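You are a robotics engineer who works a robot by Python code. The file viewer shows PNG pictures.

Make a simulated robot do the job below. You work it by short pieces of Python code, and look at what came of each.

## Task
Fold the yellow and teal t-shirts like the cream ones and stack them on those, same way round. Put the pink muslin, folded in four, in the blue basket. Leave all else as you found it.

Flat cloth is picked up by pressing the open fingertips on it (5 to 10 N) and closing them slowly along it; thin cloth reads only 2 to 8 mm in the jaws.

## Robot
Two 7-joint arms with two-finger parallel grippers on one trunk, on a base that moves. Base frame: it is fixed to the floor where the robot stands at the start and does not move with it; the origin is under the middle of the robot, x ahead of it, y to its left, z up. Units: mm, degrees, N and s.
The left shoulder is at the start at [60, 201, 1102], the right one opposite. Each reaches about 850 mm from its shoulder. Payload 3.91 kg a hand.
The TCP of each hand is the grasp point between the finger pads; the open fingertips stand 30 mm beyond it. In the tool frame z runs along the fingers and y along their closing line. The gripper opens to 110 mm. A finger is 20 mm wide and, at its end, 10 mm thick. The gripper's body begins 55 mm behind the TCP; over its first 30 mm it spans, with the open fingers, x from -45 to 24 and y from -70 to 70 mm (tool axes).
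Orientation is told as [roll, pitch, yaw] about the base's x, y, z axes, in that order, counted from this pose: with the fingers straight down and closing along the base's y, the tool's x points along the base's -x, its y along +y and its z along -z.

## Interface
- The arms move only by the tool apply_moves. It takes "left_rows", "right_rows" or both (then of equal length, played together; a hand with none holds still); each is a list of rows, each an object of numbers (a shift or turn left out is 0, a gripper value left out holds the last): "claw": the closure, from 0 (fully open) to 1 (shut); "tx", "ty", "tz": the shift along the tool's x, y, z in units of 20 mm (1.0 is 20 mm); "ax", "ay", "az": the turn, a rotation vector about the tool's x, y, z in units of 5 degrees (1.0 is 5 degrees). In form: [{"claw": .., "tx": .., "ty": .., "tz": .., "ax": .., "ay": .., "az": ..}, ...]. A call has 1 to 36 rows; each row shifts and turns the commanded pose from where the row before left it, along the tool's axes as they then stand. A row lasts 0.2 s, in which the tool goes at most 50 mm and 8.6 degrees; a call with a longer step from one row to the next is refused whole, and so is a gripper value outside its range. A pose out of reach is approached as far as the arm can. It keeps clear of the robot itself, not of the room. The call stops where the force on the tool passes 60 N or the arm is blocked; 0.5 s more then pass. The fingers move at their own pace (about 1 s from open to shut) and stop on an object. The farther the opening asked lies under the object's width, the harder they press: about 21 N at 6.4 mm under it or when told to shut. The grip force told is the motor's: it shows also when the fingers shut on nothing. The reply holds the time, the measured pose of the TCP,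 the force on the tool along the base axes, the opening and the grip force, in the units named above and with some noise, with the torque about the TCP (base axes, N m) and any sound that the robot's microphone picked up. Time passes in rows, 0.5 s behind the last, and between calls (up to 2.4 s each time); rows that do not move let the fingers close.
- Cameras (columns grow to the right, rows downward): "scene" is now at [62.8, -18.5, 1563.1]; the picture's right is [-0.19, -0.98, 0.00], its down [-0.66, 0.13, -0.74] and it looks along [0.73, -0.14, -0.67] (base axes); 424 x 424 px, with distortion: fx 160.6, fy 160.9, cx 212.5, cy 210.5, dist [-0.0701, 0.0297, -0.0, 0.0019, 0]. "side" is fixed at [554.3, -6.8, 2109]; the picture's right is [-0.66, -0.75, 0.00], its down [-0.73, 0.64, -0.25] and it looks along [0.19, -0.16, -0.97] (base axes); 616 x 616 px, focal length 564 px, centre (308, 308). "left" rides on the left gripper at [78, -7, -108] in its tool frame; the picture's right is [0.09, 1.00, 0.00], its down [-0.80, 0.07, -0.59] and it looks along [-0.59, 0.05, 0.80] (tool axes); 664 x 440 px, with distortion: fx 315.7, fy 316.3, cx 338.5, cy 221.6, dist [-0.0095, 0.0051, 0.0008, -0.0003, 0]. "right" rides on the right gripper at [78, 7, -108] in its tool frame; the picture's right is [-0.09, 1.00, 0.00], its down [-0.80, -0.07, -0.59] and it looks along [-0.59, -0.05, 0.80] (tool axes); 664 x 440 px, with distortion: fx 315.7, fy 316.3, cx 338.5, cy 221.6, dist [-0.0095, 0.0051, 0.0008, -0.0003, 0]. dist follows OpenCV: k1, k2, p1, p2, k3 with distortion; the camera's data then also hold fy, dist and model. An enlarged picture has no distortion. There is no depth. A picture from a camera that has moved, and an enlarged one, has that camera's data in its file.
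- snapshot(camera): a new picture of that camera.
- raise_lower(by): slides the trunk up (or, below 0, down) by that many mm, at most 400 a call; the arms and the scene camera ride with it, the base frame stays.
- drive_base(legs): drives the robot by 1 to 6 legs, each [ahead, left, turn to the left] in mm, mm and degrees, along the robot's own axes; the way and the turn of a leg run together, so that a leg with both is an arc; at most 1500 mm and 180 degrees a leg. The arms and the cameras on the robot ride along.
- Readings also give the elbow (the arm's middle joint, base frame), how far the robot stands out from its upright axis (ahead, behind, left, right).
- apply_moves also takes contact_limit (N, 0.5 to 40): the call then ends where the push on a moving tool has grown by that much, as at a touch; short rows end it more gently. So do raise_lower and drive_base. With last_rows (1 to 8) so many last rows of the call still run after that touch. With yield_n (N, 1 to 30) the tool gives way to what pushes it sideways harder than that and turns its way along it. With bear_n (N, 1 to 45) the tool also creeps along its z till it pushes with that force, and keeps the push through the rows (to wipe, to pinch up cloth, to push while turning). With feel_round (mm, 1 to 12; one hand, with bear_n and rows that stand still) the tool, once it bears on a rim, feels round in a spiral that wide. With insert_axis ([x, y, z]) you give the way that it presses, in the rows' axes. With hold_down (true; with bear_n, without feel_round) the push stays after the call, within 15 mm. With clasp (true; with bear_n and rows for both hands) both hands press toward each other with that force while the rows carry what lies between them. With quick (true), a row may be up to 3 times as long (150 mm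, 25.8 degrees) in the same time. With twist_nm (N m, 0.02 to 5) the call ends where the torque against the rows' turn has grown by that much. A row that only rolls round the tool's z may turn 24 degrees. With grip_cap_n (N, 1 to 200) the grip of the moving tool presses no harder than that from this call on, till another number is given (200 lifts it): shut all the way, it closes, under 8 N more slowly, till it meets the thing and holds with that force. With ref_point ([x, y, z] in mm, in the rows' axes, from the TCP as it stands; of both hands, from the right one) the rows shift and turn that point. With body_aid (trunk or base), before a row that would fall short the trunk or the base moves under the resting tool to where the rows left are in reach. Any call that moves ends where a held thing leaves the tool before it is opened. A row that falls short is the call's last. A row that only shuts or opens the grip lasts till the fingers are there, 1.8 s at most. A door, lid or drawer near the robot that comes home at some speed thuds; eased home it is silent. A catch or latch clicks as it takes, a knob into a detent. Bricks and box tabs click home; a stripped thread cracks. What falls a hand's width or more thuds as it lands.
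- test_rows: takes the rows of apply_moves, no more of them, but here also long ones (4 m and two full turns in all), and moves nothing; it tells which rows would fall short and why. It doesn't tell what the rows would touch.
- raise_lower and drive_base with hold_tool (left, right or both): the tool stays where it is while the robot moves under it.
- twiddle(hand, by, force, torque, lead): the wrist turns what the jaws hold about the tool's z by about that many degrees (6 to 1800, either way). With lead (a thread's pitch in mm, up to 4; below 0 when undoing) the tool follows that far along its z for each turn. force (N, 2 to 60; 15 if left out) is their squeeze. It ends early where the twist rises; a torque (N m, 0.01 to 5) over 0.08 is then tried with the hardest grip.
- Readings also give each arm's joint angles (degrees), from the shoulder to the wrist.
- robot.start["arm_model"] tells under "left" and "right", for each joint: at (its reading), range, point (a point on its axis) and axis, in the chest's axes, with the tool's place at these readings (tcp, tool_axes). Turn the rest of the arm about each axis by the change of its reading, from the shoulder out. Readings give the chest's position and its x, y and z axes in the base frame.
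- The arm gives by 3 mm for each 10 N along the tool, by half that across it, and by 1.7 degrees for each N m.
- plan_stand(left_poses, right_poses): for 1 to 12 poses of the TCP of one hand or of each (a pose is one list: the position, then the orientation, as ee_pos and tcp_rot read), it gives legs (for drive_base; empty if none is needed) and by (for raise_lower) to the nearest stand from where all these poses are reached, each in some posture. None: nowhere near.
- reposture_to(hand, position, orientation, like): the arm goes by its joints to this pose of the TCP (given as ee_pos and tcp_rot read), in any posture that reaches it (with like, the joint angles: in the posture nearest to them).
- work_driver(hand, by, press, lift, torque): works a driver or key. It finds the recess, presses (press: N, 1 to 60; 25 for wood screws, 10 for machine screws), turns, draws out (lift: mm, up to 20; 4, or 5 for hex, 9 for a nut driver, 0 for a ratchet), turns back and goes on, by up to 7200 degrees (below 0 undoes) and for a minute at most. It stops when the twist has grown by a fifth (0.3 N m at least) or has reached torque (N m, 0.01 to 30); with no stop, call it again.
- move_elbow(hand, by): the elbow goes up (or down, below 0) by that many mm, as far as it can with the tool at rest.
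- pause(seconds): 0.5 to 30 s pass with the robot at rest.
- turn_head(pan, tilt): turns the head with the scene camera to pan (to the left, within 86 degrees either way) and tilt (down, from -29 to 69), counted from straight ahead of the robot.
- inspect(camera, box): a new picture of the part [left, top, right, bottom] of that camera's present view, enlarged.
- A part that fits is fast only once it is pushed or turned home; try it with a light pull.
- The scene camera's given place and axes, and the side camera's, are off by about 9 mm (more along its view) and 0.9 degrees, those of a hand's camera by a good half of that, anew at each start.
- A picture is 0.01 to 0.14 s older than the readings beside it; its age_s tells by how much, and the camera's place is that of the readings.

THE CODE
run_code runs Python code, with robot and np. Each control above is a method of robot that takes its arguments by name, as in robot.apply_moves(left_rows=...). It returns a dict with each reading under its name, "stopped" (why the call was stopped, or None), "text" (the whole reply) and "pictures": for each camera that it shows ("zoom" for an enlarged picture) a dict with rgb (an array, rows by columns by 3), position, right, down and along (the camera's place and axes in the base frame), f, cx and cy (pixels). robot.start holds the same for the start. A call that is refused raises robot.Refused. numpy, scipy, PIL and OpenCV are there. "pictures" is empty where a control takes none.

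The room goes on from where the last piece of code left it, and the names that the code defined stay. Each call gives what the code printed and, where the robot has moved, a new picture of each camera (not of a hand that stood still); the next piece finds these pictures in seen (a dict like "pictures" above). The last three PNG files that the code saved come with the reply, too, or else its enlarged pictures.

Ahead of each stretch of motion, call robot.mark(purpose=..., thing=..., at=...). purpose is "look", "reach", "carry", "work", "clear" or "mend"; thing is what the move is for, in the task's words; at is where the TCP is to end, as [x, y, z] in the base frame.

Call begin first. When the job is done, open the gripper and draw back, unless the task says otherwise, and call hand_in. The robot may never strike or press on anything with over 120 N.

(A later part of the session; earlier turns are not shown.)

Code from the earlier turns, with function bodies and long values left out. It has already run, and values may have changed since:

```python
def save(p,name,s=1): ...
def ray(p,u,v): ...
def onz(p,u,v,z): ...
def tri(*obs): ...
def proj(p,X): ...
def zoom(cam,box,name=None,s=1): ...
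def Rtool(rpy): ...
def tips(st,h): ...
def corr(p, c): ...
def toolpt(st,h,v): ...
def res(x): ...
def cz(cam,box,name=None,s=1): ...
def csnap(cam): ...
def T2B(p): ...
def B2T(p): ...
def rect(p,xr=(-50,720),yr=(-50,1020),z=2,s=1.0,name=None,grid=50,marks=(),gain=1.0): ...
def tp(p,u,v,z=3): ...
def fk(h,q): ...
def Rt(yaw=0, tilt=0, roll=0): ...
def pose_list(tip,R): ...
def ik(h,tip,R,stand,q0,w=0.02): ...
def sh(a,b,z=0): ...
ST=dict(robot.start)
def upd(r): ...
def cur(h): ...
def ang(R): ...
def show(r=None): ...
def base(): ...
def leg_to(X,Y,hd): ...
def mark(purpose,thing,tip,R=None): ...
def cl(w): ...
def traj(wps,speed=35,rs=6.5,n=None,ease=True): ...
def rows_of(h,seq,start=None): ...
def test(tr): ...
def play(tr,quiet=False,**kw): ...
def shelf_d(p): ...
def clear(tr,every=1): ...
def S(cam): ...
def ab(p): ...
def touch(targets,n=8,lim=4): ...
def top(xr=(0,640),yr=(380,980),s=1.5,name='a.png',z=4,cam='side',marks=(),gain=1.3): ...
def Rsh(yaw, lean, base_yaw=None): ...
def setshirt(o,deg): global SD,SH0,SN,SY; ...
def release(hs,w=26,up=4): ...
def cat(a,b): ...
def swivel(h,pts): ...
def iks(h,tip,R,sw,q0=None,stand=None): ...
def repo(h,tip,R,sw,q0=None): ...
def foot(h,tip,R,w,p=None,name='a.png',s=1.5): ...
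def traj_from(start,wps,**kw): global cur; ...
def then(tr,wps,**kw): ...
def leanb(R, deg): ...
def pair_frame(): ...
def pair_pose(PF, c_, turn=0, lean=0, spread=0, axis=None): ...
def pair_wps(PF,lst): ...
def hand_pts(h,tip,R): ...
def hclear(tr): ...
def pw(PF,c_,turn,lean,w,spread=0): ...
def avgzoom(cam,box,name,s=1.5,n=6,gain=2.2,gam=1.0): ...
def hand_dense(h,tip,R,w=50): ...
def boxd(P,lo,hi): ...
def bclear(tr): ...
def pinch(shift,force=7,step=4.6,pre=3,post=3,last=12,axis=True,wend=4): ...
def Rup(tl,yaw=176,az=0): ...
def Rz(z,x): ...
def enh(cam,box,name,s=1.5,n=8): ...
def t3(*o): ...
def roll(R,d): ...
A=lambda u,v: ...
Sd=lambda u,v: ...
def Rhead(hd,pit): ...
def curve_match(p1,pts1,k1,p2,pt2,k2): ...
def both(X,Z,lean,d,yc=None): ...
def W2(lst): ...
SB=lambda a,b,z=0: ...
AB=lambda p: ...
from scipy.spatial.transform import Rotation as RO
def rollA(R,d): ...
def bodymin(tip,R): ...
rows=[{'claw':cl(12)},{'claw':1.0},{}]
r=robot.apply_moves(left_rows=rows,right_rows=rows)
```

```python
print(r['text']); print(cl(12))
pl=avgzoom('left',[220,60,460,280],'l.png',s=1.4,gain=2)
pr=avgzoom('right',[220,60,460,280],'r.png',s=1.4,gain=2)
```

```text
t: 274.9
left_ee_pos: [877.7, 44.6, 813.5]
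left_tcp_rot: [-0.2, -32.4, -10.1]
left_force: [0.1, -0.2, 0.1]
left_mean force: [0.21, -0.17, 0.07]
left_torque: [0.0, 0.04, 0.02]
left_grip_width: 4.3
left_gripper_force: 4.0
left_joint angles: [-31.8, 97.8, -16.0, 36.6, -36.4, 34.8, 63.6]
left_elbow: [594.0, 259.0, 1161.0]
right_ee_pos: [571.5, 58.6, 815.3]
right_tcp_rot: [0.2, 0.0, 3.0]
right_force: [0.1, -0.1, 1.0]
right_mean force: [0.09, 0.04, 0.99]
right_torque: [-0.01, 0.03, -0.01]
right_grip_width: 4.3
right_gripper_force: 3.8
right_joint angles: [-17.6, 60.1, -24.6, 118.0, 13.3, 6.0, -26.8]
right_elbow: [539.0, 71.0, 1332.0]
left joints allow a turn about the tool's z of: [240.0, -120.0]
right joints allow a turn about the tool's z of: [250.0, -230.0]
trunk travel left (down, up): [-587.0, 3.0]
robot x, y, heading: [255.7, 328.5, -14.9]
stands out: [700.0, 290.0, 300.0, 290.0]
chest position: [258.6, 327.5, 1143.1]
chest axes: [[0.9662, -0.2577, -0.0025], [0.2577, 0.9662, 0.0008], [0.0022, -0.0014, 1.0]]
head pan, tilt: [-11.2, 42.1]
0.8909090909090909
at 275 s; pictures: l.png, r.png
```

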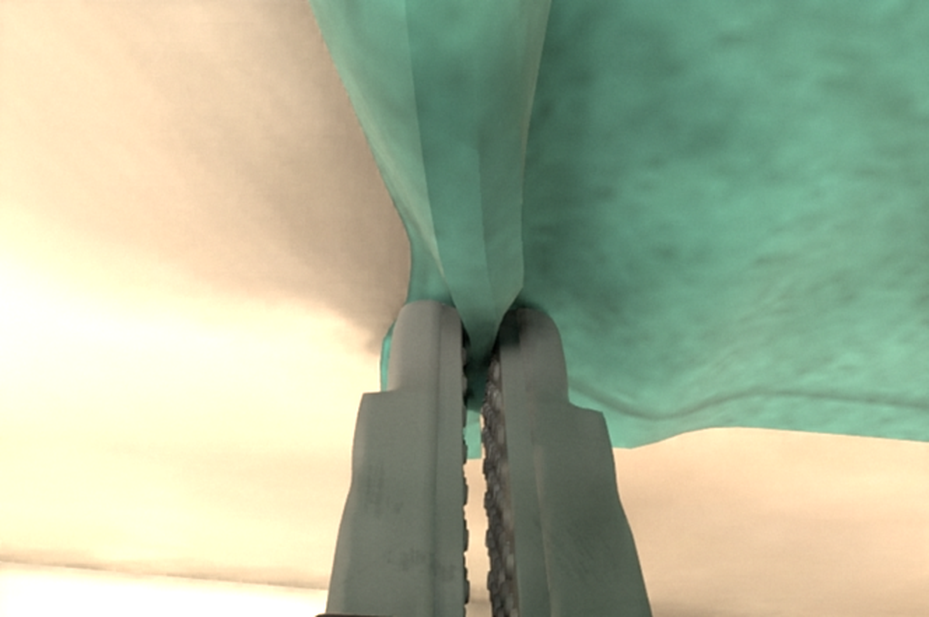

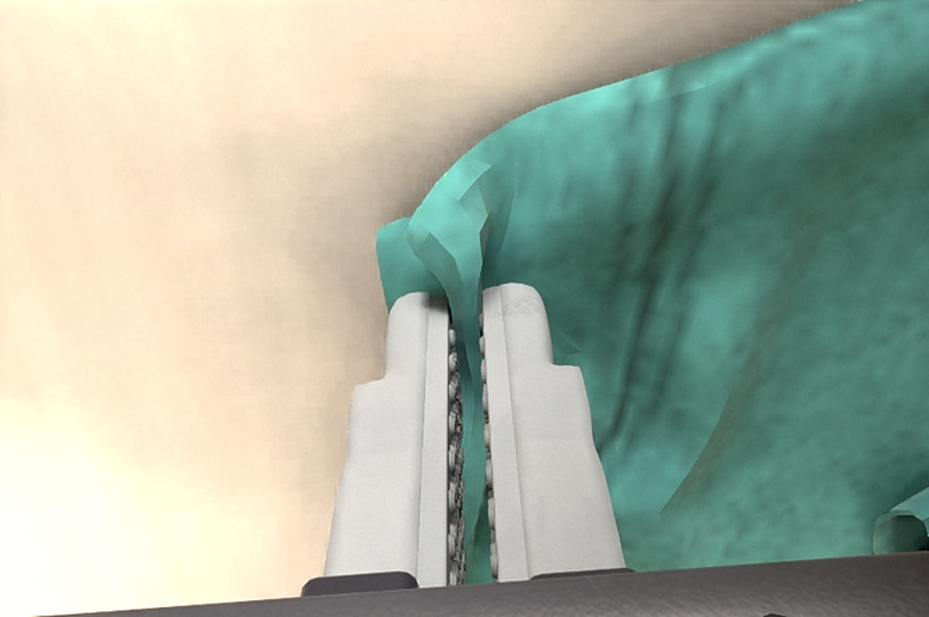

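```python
wl=[(SB(25,b_,z_),rollA(Rsh(5,l_,5),r_)) for b_,z_,l_,r_ in [(-105,30,31,-7),(-87,45,29,-18),(-69,42,26,-30),(-52,28,24,-40)]]
wr=[(SB(345,b_,z_),Rsh(y_,l_,-85)) for b_,z_,y_,l_ in [(-126,46,14,3),(-88,76,7,10),(-60,58,0,19),(-32,33,-6,28)]]
for a,b in zip(wl,wr): print(np.linalg.norm(a[0]-b[0]),bodymin(*a),bodymin(*b))
tr=traj({'left':wl,'right':wr},speed=15,rs=5)
clear(tr)
if test(tr):
    mark('work','teal t-shirt',*wr[-1])
    r=play(tr)
    pl=avgzoom('left',[100,0,560,290],'l.png',s=1.6,gain=1.8)
    top(xr=(-50,500),yr=(300,950),s=1.6,name='a.png',z=8)
    top(xr=(-50,500),yr=(300,950),s=1.6,name='b.png',cam='scene',z=8)
```

```text
321.0872155661137 81.53020794077563 126.89667586060959
321.4996111972765 83.04052311537012 147.28798076363915
320.52612998006884 64.10219176266702 114.98502684869982
320.6633748964792 35.074834772415144 73.64141650689592
left wrist-shelf 151 forearm-shelf 149 ik err 0.0 q end [  9.  86.  29.  61. -38.  11.  32.] elbow [150. 872. 372.] wrist [336. 696. 193.]
right wrist-shelf 298 forearm-shelf 296 ik err 0.0 q end [-72.  89. -46. 101.  28.  39.  29.] elbow [-80. 712. 482.] wrist [112. 670. 240.]
wrist-wrist 202 elbows 228
14 rows: every row is in reach
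t 279.0 stopped None []
  left tip [441.5 567.7  23.1] ytr [ 21.1  17.9 -42.5] F [ 0.5 -0.1 -0.2] w 3.9 g 3.6 elb [151. 871. 375.] q [  9.  86.  27.  62. -37.   9.  32.]
  right tip [121.6 559.3  29.3] ytr [ -4.6   5.2 -27.8] F [0.1 0.1 0. ] w 4.3 g 3.9 elb [-82. 715. 479.] q [-73.  90. -46. 102.  28.  39.  29.]
at 279 s; pictures: scene, right, left, side, l.png, a.png, b.png
```

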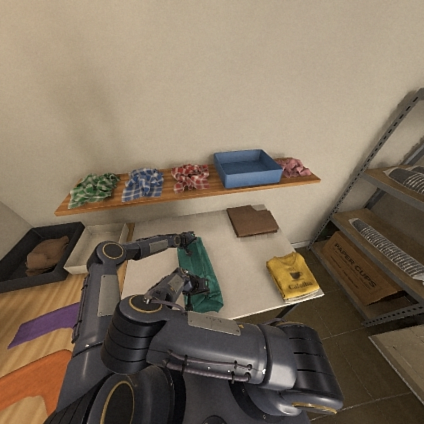

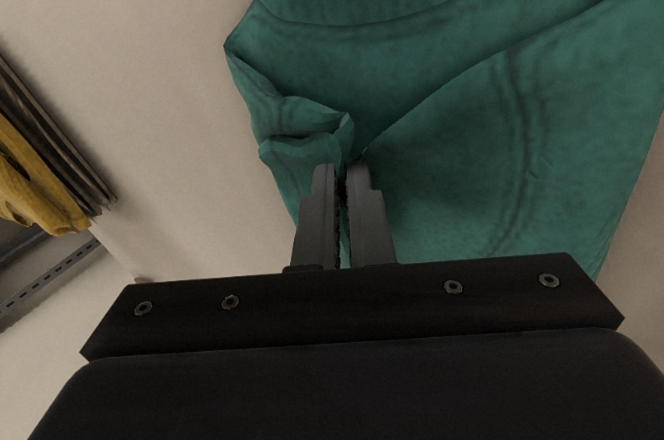

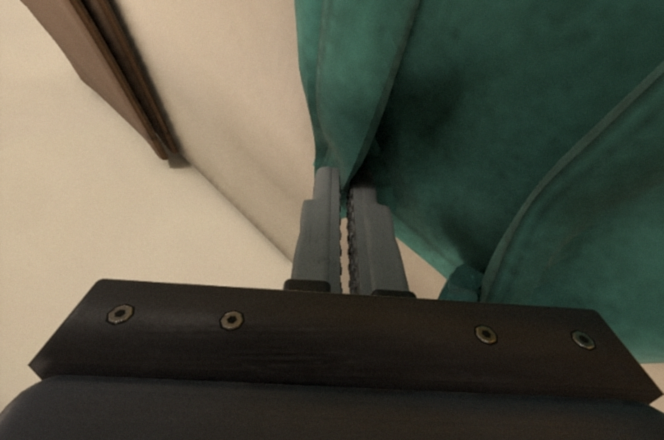

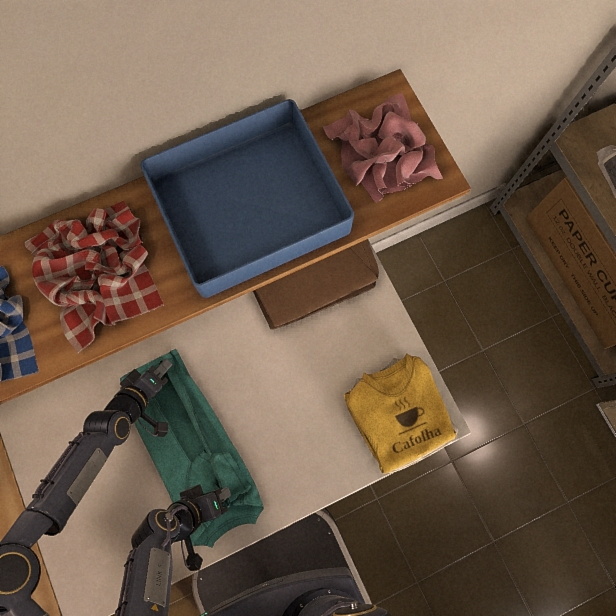

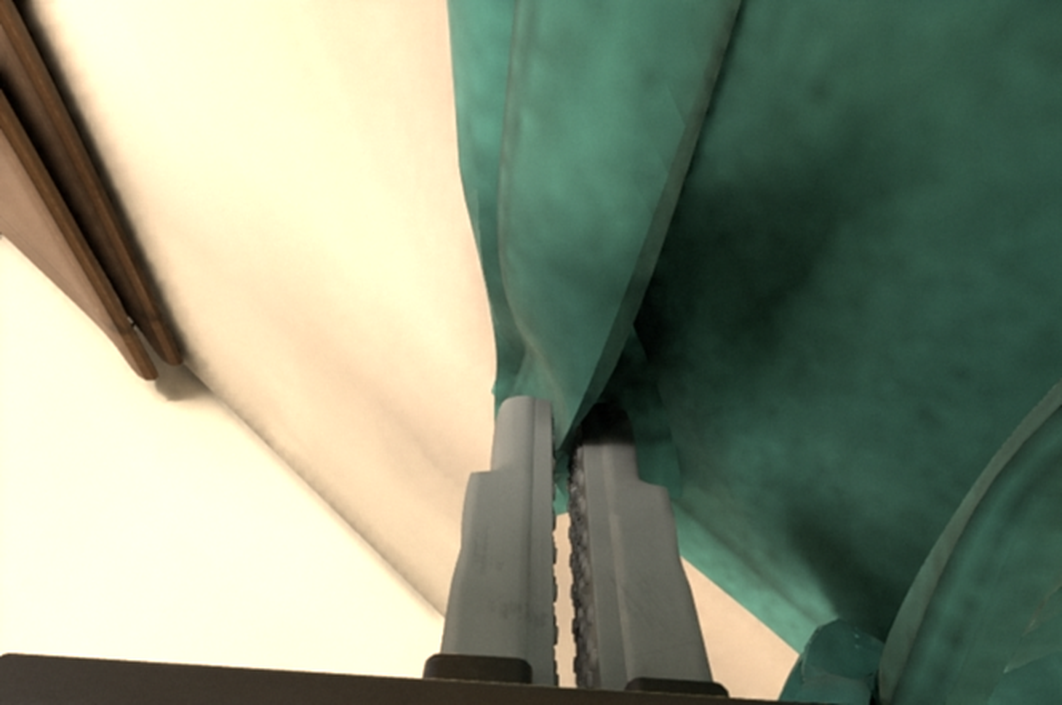

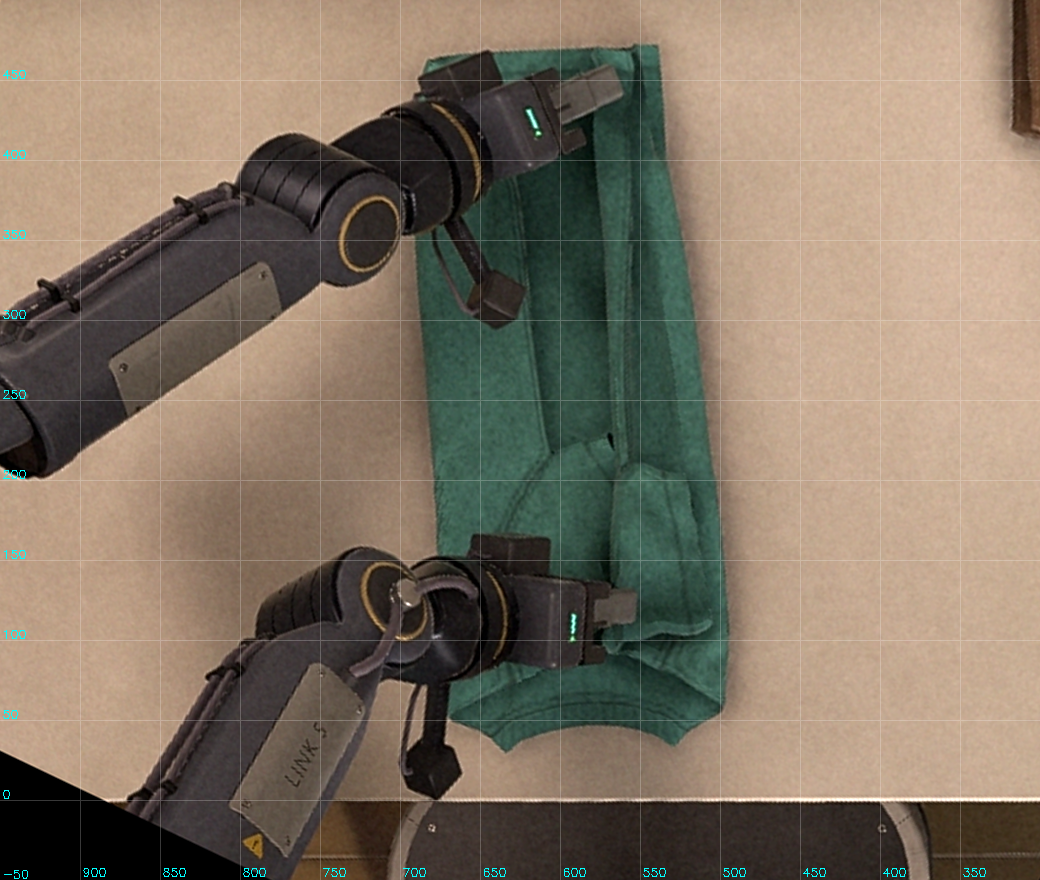

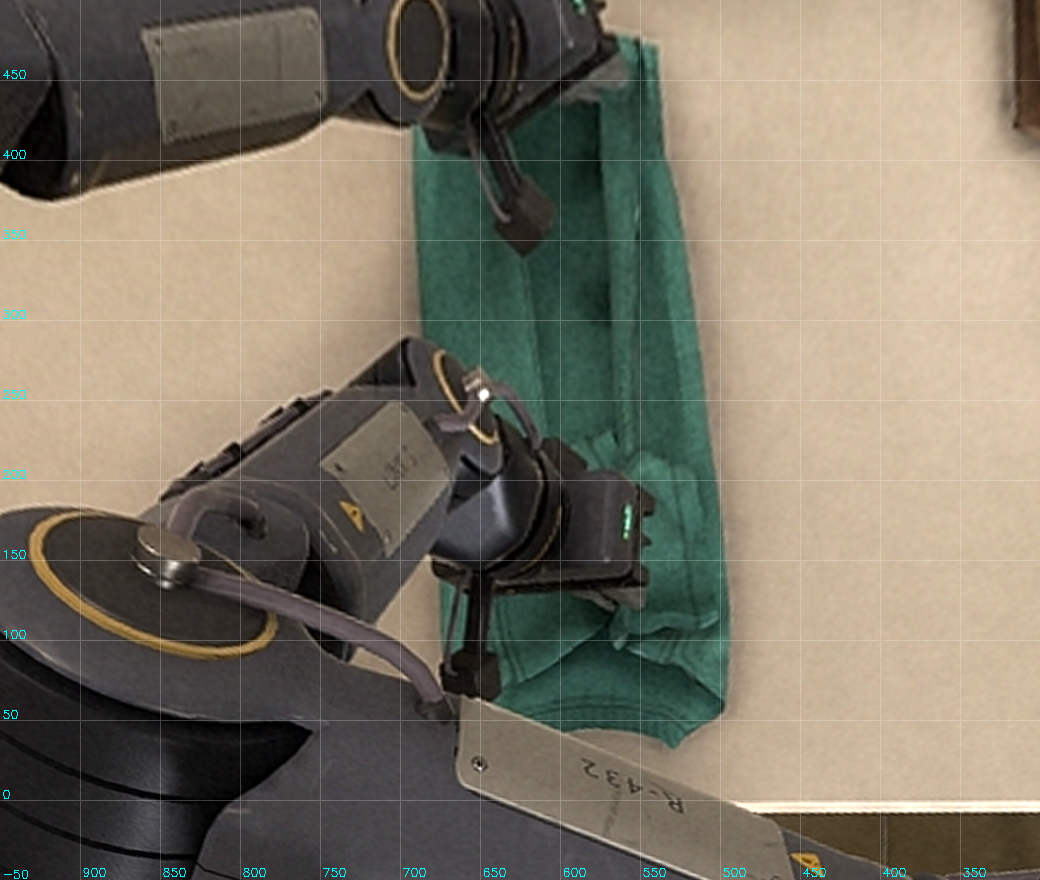

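```python
tl,Rl=cur('left'); trr,Rr_=cur('right')
tr=traj({'left':[(tl+[0,2,1],Rl,20)],'right':[(trr+[0,2,1],Rr_,20)]},n=3)
def Rside(h,tilt,lean=0,yaw=4.9):
    # closing along the shirt's length, camera outward, wrist tilted outward
    R=Rt((-90 if h=='left' else 90),0,0)
    R=RO.from_rotvec([np.radians(-tilt if h=='left' else tilt),0,0]).as_matrix()@R
    R=RO.from_rotvec([0,-np.radians(lean),0]).as_matrix()@R
    return RO.from_rotvec([0,0,np.radians(yaw)]).as_matrix()@R
print(Rside('left',28,10).round(2),Rside('right',28,10).round(2))
tr=then(tr,{'left':[(tl+[-3,24,14],Rl,26),(tl+[-15,70,45],rollA(Rsh(-25,22,5),-34),40),(np.array([405,700,72.]),Rside('left',28,18),50)],
            'right':[(trr+[0,16,18],Rr_,26),(trr+[40,0,70],Rsh(25,8,-85),40),(np.array([290,500,95.]),Rside('right',24,14),50)]},speed=28,rs=8)
clear(tr)
print([round(min(bodymin(*a[:2]) for a in tr[h])) for h in tr])
if test(tr):
    mark('clear','teal t-shirt',*tr['right'][-1][:2])
    r=play(tr)
    top(xr=(-20,520),yr=(420,800),s=1.9,name='a.png',z=8)
    top(xr=(-20,520),yr=(420,800),s=1.9,name='b.png',cam='scene',z=8)
```

```text
[[ 0.01  0.98  0.19]
 [ 0.89  0.08 -0.45]
 [-0.46  0.17 -0.87]] [[ 0.16 -0.98  0.11]
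 [-0.87 -0.08  0.48]
 [-0.46 -0.17 -0.87]]
left wrist-shelf 125 forearm-shelf 125 ik err 0.0 q end [ 28.  76.  47.  73. -63.  36. -60.] elbow [108. 985. 390.] wrist [332. 804. 269.]
right wrist-shelf 180 forearm-shelf 180 ik err 0.0 q end [ 15.  53.  15.  96. -15.  22. -94.] elbow [ 78. 275. 534.] wrist [246. 400. 303.]
wrist-wrist 229 elbows 300
[31, 70]
21 rows: every row is in reach
t 284.7 stopped None []
  left tip [405.6 699.6  72.5] ytr [-94.4  26.6  19.8] F [ 0.7 -0.  -0.1] w 49.9 g 0.0 elb [108. 986. 392.] q [ 28.  76.  47.  74. -63.  36. -60.]
  right tip [290.2 500.1  95.4] ytr [101.1  23.5 -15.5] F [-0.   0.1 -1.1] w 49.9 g 0.1 elb [ 76. 271. 535.] q [ 16.  52.  16.  97. -15.  22. -93.]
at 285 s; pictures: scene, right, left, side, a.png, b.png
```

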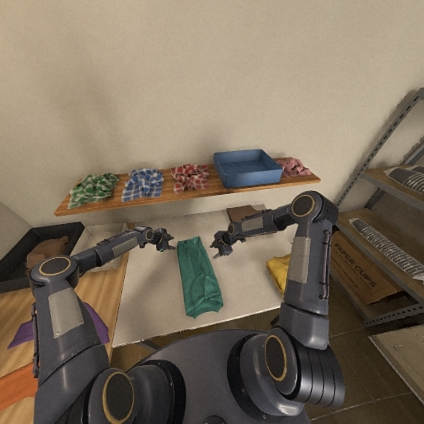

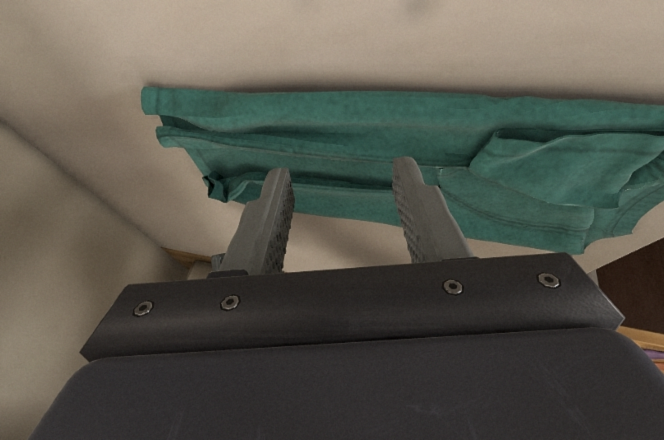

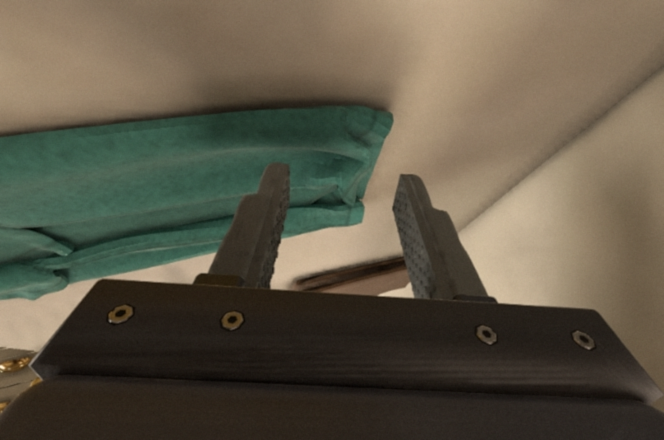

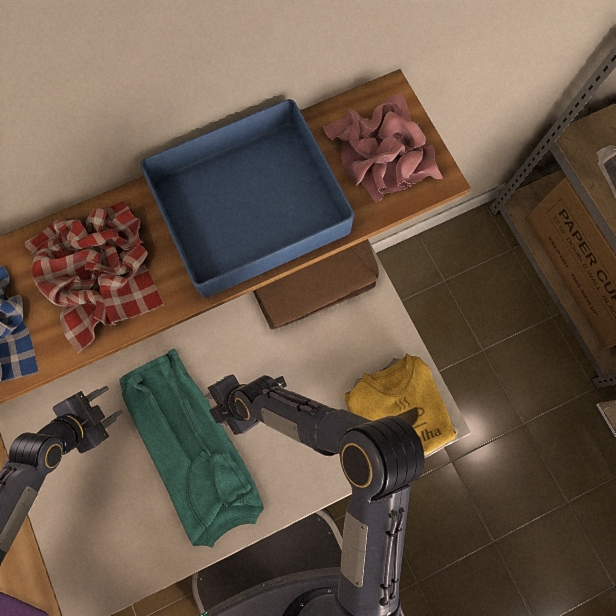

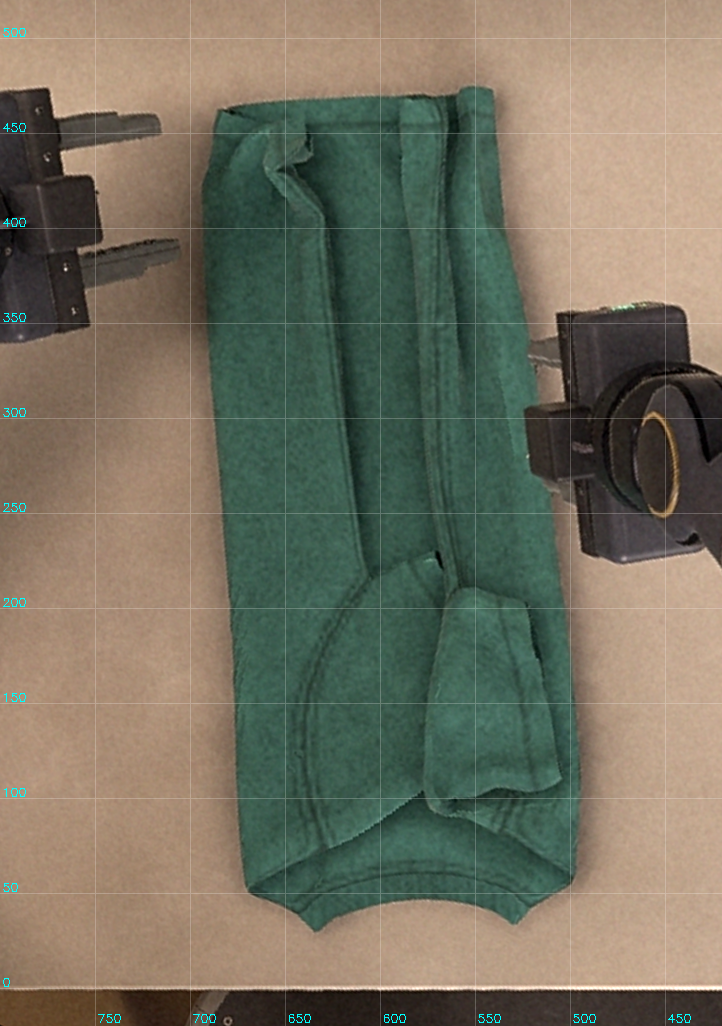

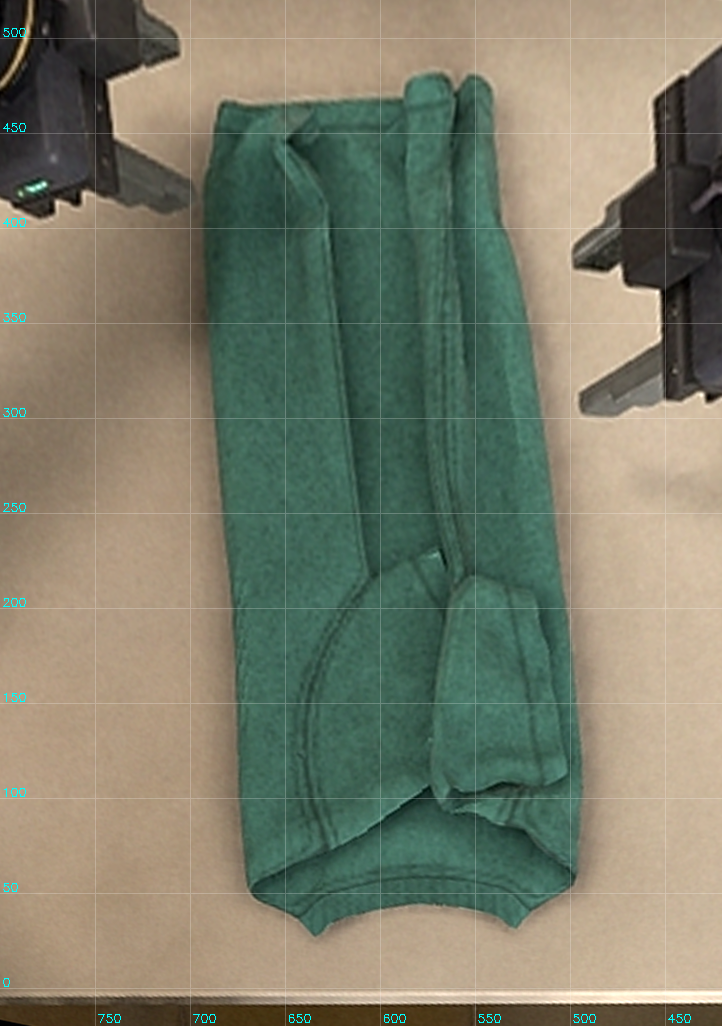

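```python
b=base()
HL=np.array([444,668,0.]); HR=np.array([453,557,0.])
RHL=Rside('left',28,-2,2); RHR=Rside('right',28,-2,2)
mark('reach','teal t-shirt',HR+[0,0,10],RHR)
r=robot.drive_base(legs=[leg_to(-208,b[1],0)]); upd(r); print(base())
tr=traj({'left':[(HL+[0,20,52],Rside('left',28,4,3),50),(HL+[0,6,38],RHL,50)],'right':[(np.array([410,535,66.]),Rside('right',28,10,3),50),(HR+[0,-6,38],RHR,50)]},speed=26,rs=6)
clear(tr)
if test(tr):
    r=play(tr)
    foot('left',HL+[0,0,10],RHL,50,name='fl.png'); foot('right',HR+[0,0,10],RHR,50,name='fr.png')
```

```text
[-206.6653534   609.86563414    0.          366.8       ]
left wrist-shelf 96 forearm-shelf 93 ik err 0.0 q end [ 18.  90.  52.  41. -51.  65. -74.] elbow [175. 907. 334.] wrist [447. 784. 245.]
right wrist-shelf 97 forearm-shelf 81 ik err 0.0 q end [  6.  87.  17.  32. -10.  65. -90.] elbow [188. 371. 373.] wrist [464. 441. 245.]
wrist-wrist 344 elbows 538
8 rows: every row is in reach
t 288.8 stopped None []
  left tip [444.4 675.4  37.4] ytr [-86.8  28.   -2.1] F [ 0.6  0.1 -0.1] w 49.9 g 0.1 elb [174. 914. 338.] q [ 18.  89.  51.  43. -50.  64. -73.]
  right tip [453.6 551.1  37.9] ytr [90.7 27.8  2.4] F [-0.1  0.1 -1.1] w 49.9 g 0.1 elb [188. 369. 378.] q [  6.  86.  17.  34. -11.  64. -90.]
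at 289 s; pictures: scene, right, left, side, fl.png, fr.png
```

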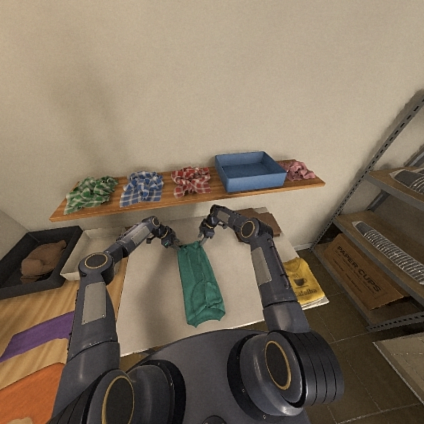

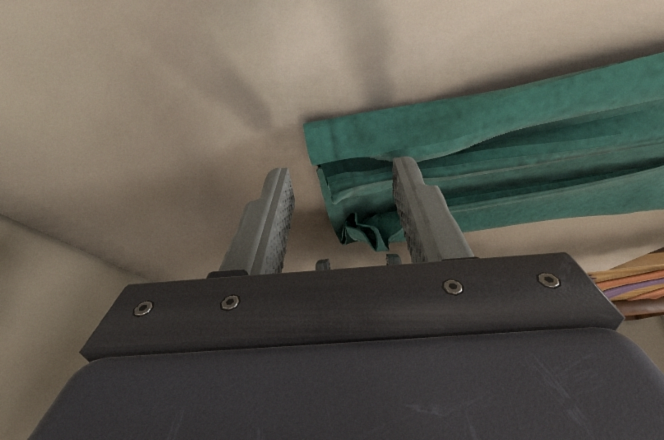

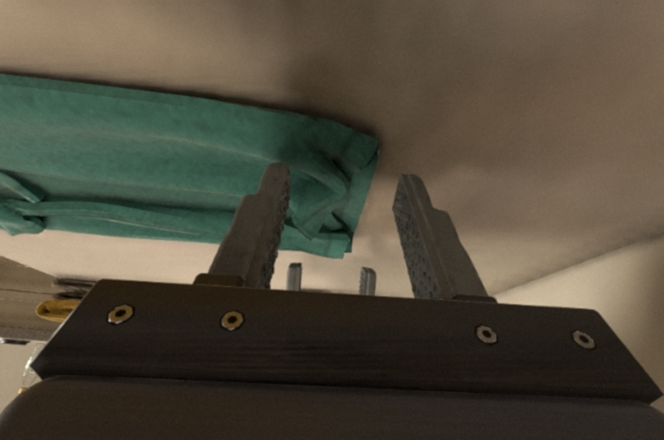

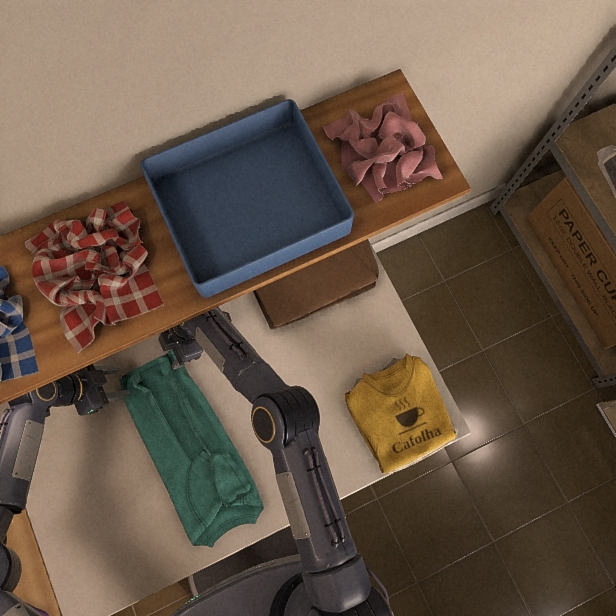

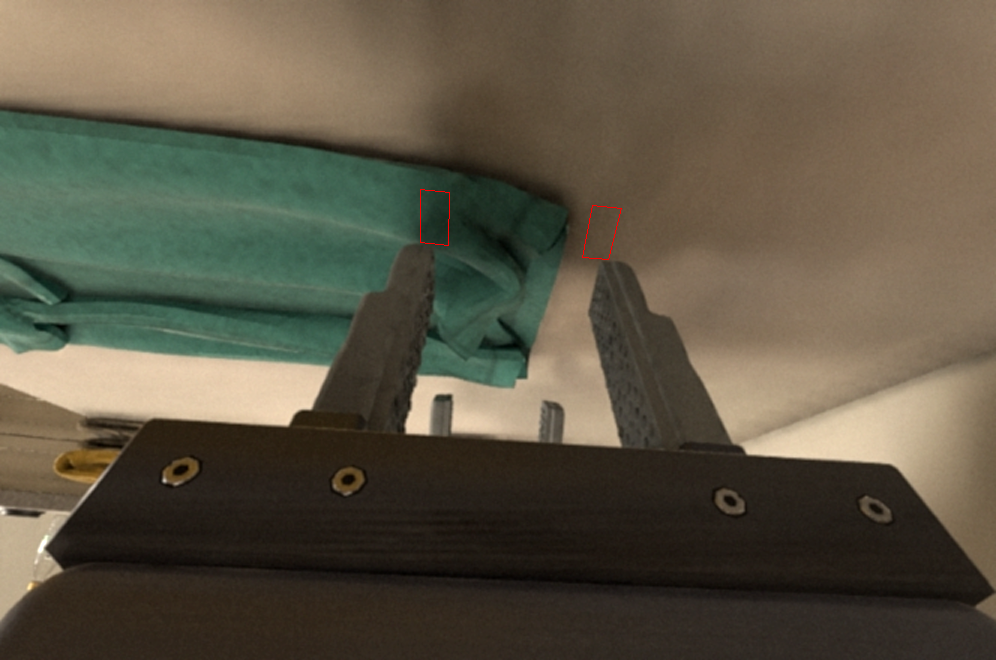

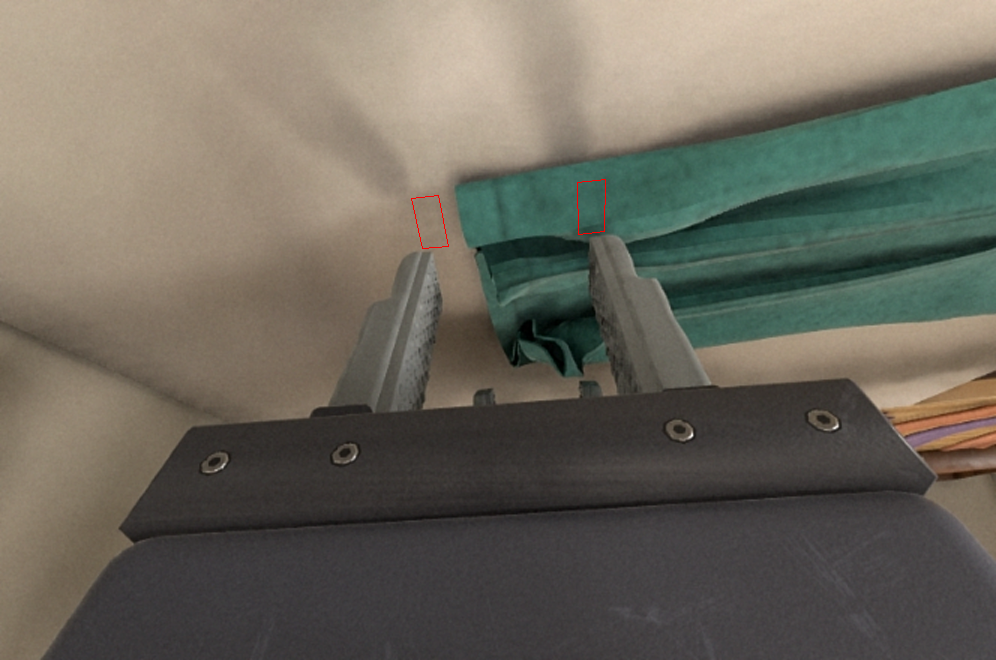

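```python
HL=np.array([441,668,0.]); HR=np.array([450,558,0.])
r=touch({'left':(HL+[0,0,9],RHL),'right':(HR+[0,0,9],RHR)},n=7,lim=4)
r=pinch({'left':-1,'right':+1},force=8,last=17,wend=8)
print(AB(cur('left')[0]),AB(cur('right')[0]))
pl=avgzoom('left',[220,60,460,280],'l.png',s=1.4,gain=2)
pr=avgzoom('right',[220,60,460,280],'r.png',s=1.4,gain=2)
```

```text
t 291.0 stopped stopped in row 7 (left hand): the force on the tool changed by as much as was asked; the commanded pose now lies on the row's line, as far along as the tool got []
  left tip [440.7 667.7  12.3] ytr [-87.2  28.   -2.4] F [ 0.7 -0.1  2. ] w 49.9 g 0.2 elb [174. 905. 323.] q [ 17.  92.  50.  41. -50.  62. -74.]
  right tip [450.  558.2  10.7] ytr [91.2 28.3  2.4] F [-0.  -0.2  0.1] w 50.3 g 0.0 elb [188. 376. 357.] q [  6.  90.  18.  31. -11.  63. -92.]
t 294.6 stopped None []
  left tip [420.7 667.4  12.5] ytr [-87.   28.3  -2.3] F [ 2.7 -0.9  7.6] w 7.8 g 6.1 elb [170. 925. 331.] q [ 20.  89.  49.  50. -51.  58. -71.]
  right tip [430.3 557.2  10.7] ytr [91.  28.3  2.2] F [2.3 0.3 8.4] w 4.3 g 19.5 elb [185. 358. 379.] q [  8.  85.  17.  42. -11.  57. -91.]
[38.1 49.8] [ 38.  -60.7]
at 295 s; pictures: scene, right, left, side, l.png, r.png
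```

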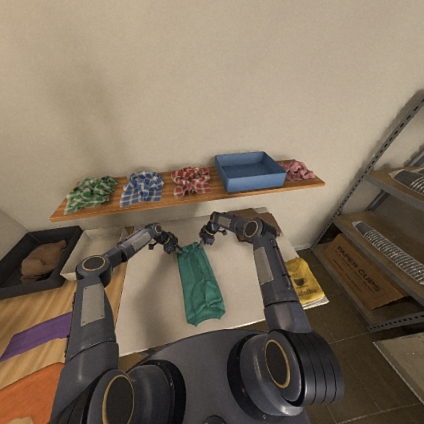

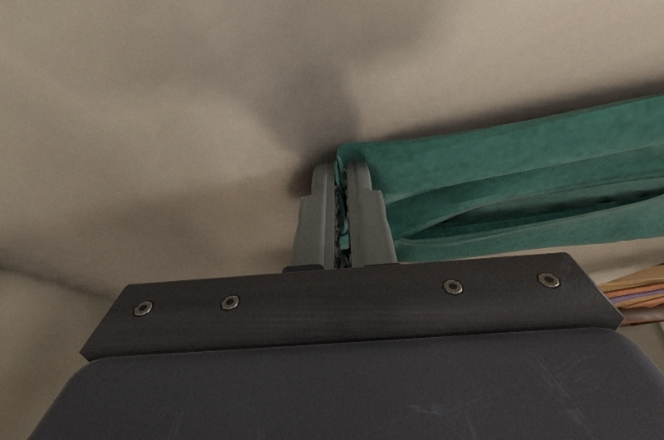

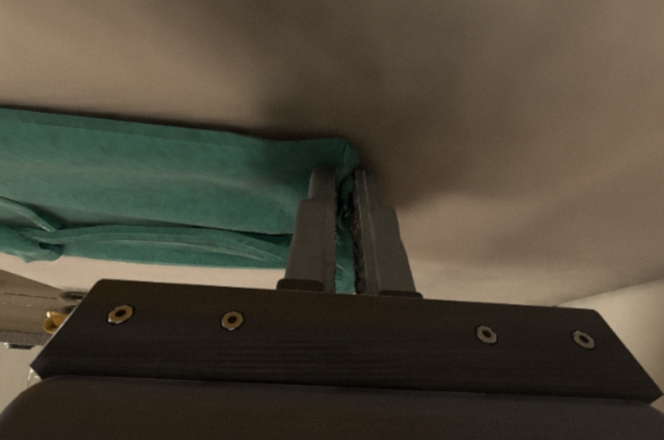

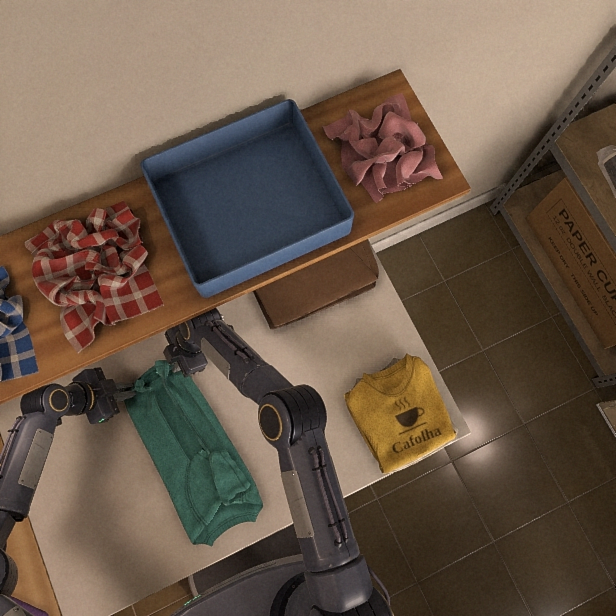

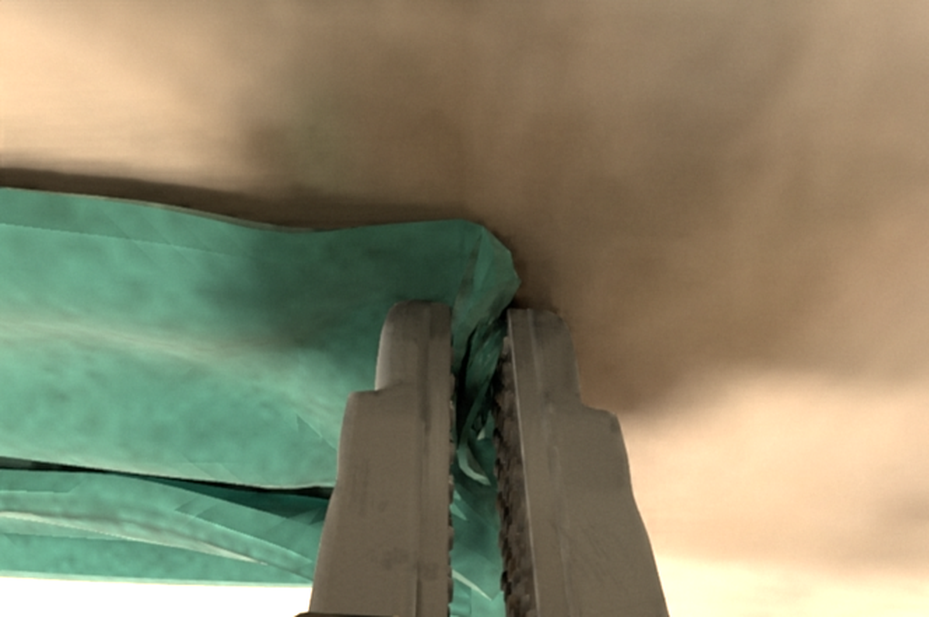

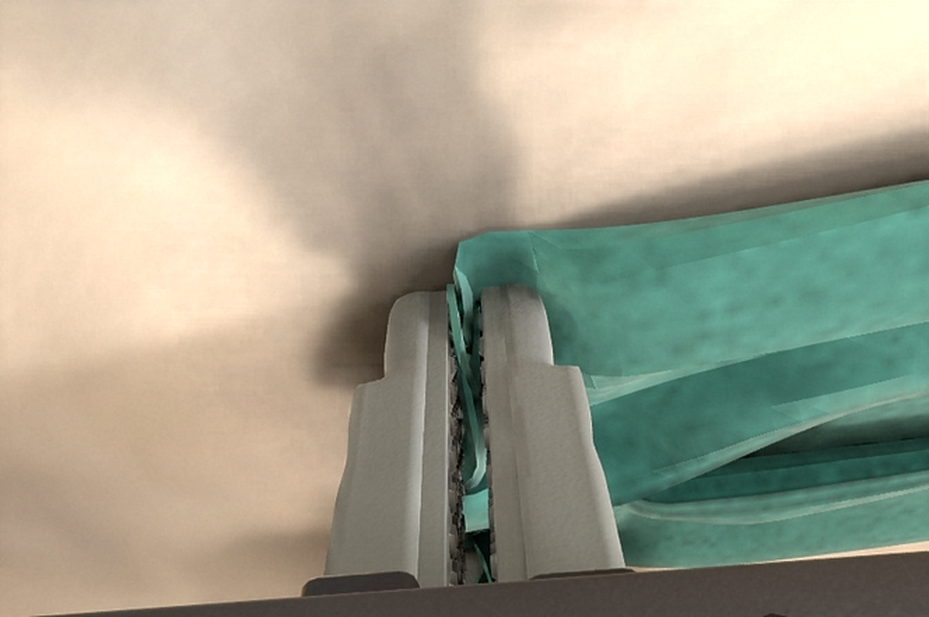

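```python
def HP(a,z,lean,bc=-5.,d=110,tl=28,trr=28):
    return {'left':(SB(a,bc+d/2,z),Rside('left',tl,lean,4)),'right':(SB(a,bc-d/2,z),Rside('right',trr,lean,4))}
def WP(lst):
    return {h:[x[h] for x in lst] for h in ('left','right')}
tr=traj(WP([HP(58,34,5),HP(98,76,14),HP(148,126,24,-4.5)]),speed=22,rs=6)
clear(tr)
if test(tr):
    mark('work','teal t-shirt',*HP(365,45,48)['right'])
    r=play(tr)
    if ST['left_grip_width']>2.5 and ST['right_grip_width']>2.5:
        b=base(); d=SB(142,1.5)-SB(0,0)
        r=robot.drive_base(legs=[leg_to(b[0]+d[0],b[1]+d[1],0)]); upd(r); show(r); print(base())
    print(AB(cur('left')[0]),AB(cur('right')[0]))
    top(xr=(-20,520),yr=(420,800),s=1.9,name='a.png',z=8)
    ps=avgzoom('scene',[150,220,250,320],'s.png',s=2,gain=1.8)
```

```text
left wrist-shelf 126 forearm-shelf 125 ik err 0.0 q end [  21.   54.   33.  110. -101.   16.   -4.] elbow [108. 972. 519.] wrist [219. 763. 316.]
right wrist-shelf 114 forearm-shelf 104 ik err 0.0 q end [ 13.  51.  18. 105. -16.   8. -92.] elbow [106. 279. 549.] wrist [244. 433. 316.]
wrist-wrist 331 elbows 583
10 rows: every row is in reach
t 297.5 stopped None []
  left tip [310.  657.7 122.8] ytr [-98.2  25.   26.3] F [ 0.4  0.1 -0.4] w 6.6 g 3.2 elb [111. 957. 532.] q [  17.   53.   28.  110. -104.   13.    2.]
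  right tip [317.6 548.8 121.8] ytr [106.5  25.1 -26.8] F [ 0.   0.  -1.2] w 3.9 g 18.7 elb [105. 280. 549.] q [ 14.  50.  18. 106. -16.   6. -92.]
t 299.2 stopped None []
  left tip [171.  646.6 122.6] ytr [-98.4  25.1  26.5] F [ 0.3  0.3 -0.3] w 6.6 g 3.1 elb [-28. 949. 530.] q [  17.   53.   28.  110. -105.   13.    2.]
  right tip [178.6 537.9 122. ] ytr [106.4  25.1 -26.9] F [ 0.3  0.2 -1. ] w 3.9 g 19.6 elb [-34. 269. 549.] q [ 14.  50.  18. 106. -16.   6. -92.]
[-344.9765923   601.93460672   -0.1         367.3       ]
[288.8  50.5] [290.5 -58.5]
at 300 s; pictures: scene, right, left, side, a.png, s.png
```

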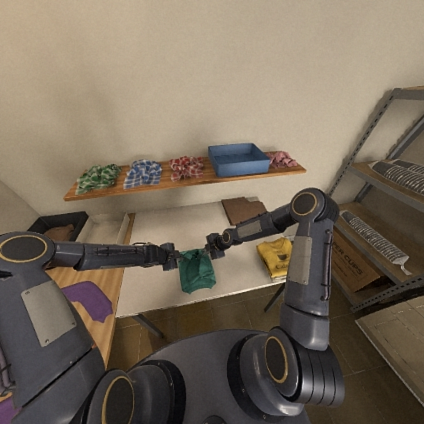

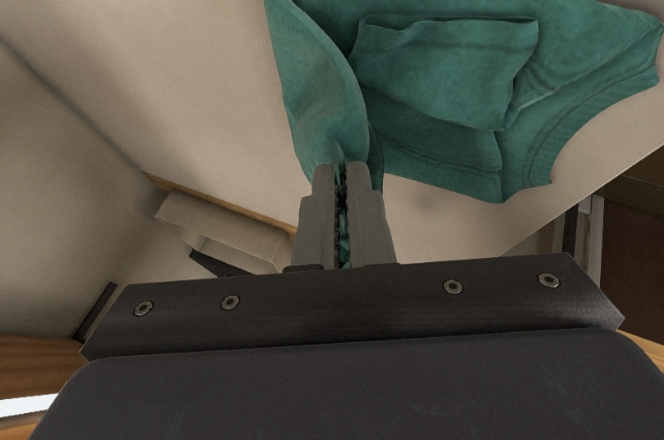

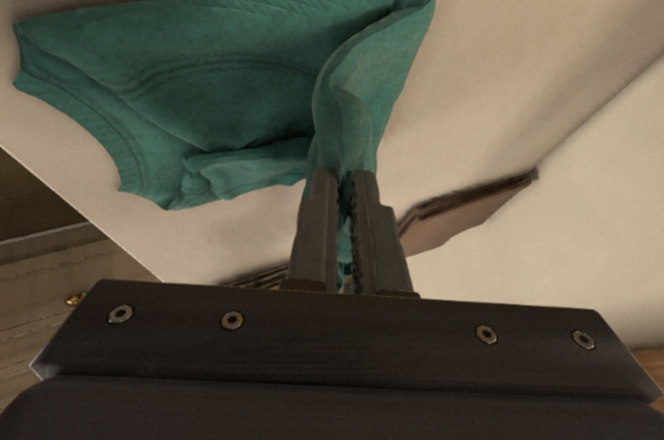

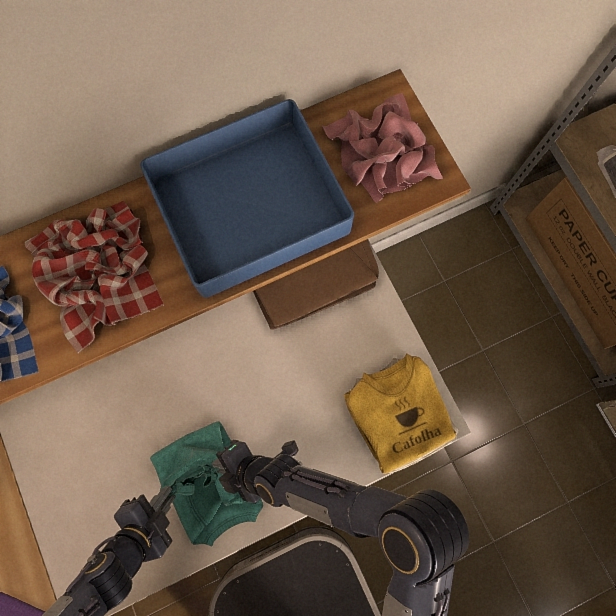

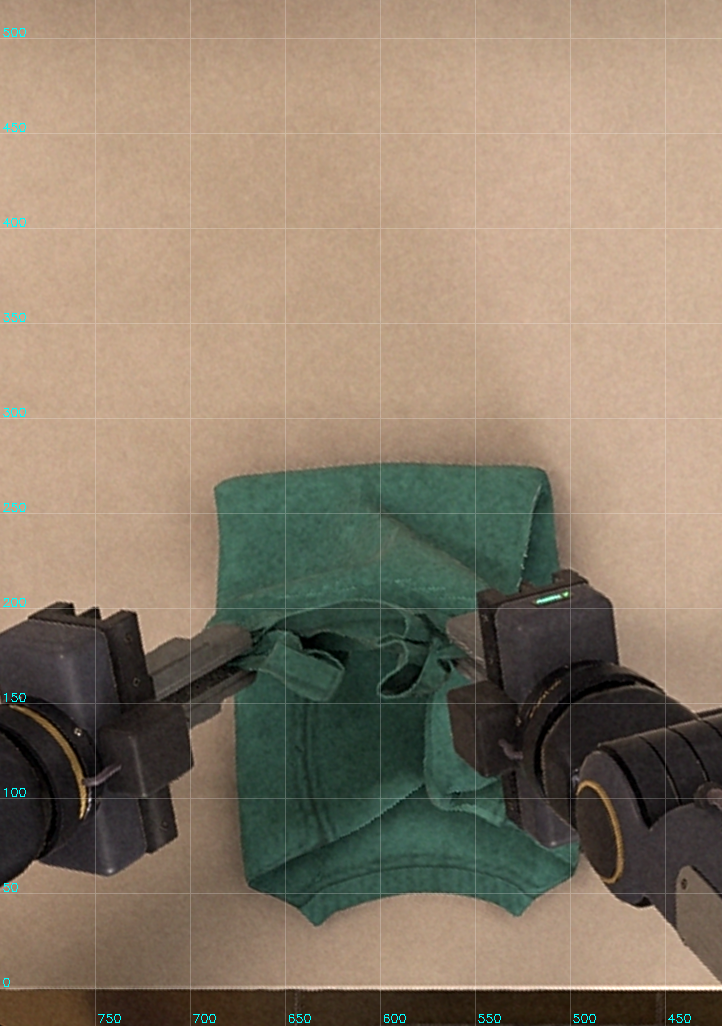

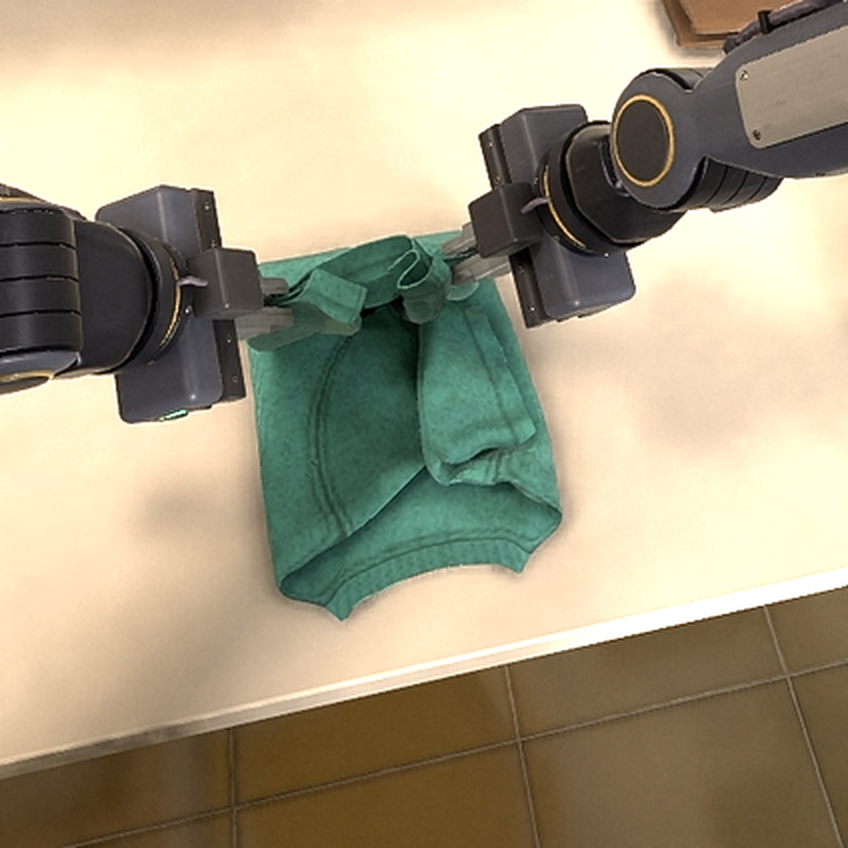

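```python
tr=traj(WP([HP(335,94,34,-4),HP(372,62,43,-3.5),HP(392,44,48,-3,112)]),speed=18,rs=6)
clear(tr); print([round(min(bodymin(*a[:2]) for a in tr[h])) for h in tr])
if test(tr):
    mark('work','teal t-shirt',*tr['right'][-1][:2])
    r=play(tr)
    top(xr=(-40,340),yr=(420,780),s=2.4,name='a.png',z=15)
    ps=avgzoom('scene',[160,235,240,315],'s.png',s=2,gain=1.8)
```

```text
left wrist-shelf 349 forearm-shelf 349 ik err 17.2 q end [  77.  118.   57.  130. -164.   57.  -35.] elbow [-219. 1022.  119.] wrist [-76. 755. 192.]
right wrist-shelf 328 forearm-shelf 328 ik err 0.0 q end [  22.   69.    7.  128.  -29.  -53. -110.] elbow [  6. 248. 440.] wrist [-69. 408. 183.]
wrist-wrist 329 elbows 693
[35, 35]
10 rows: left hand would fall short: row 8, 9, 10 (row 8: joint 2, 5 at its end (1 is at the shoulder); short by 9.0 mm and 2.0 degrees; another posture of the arm reaches the last pose; with body_aid the robot looks for a place from which the rows are in reach)
at 300 s; pictures: scene, side
```

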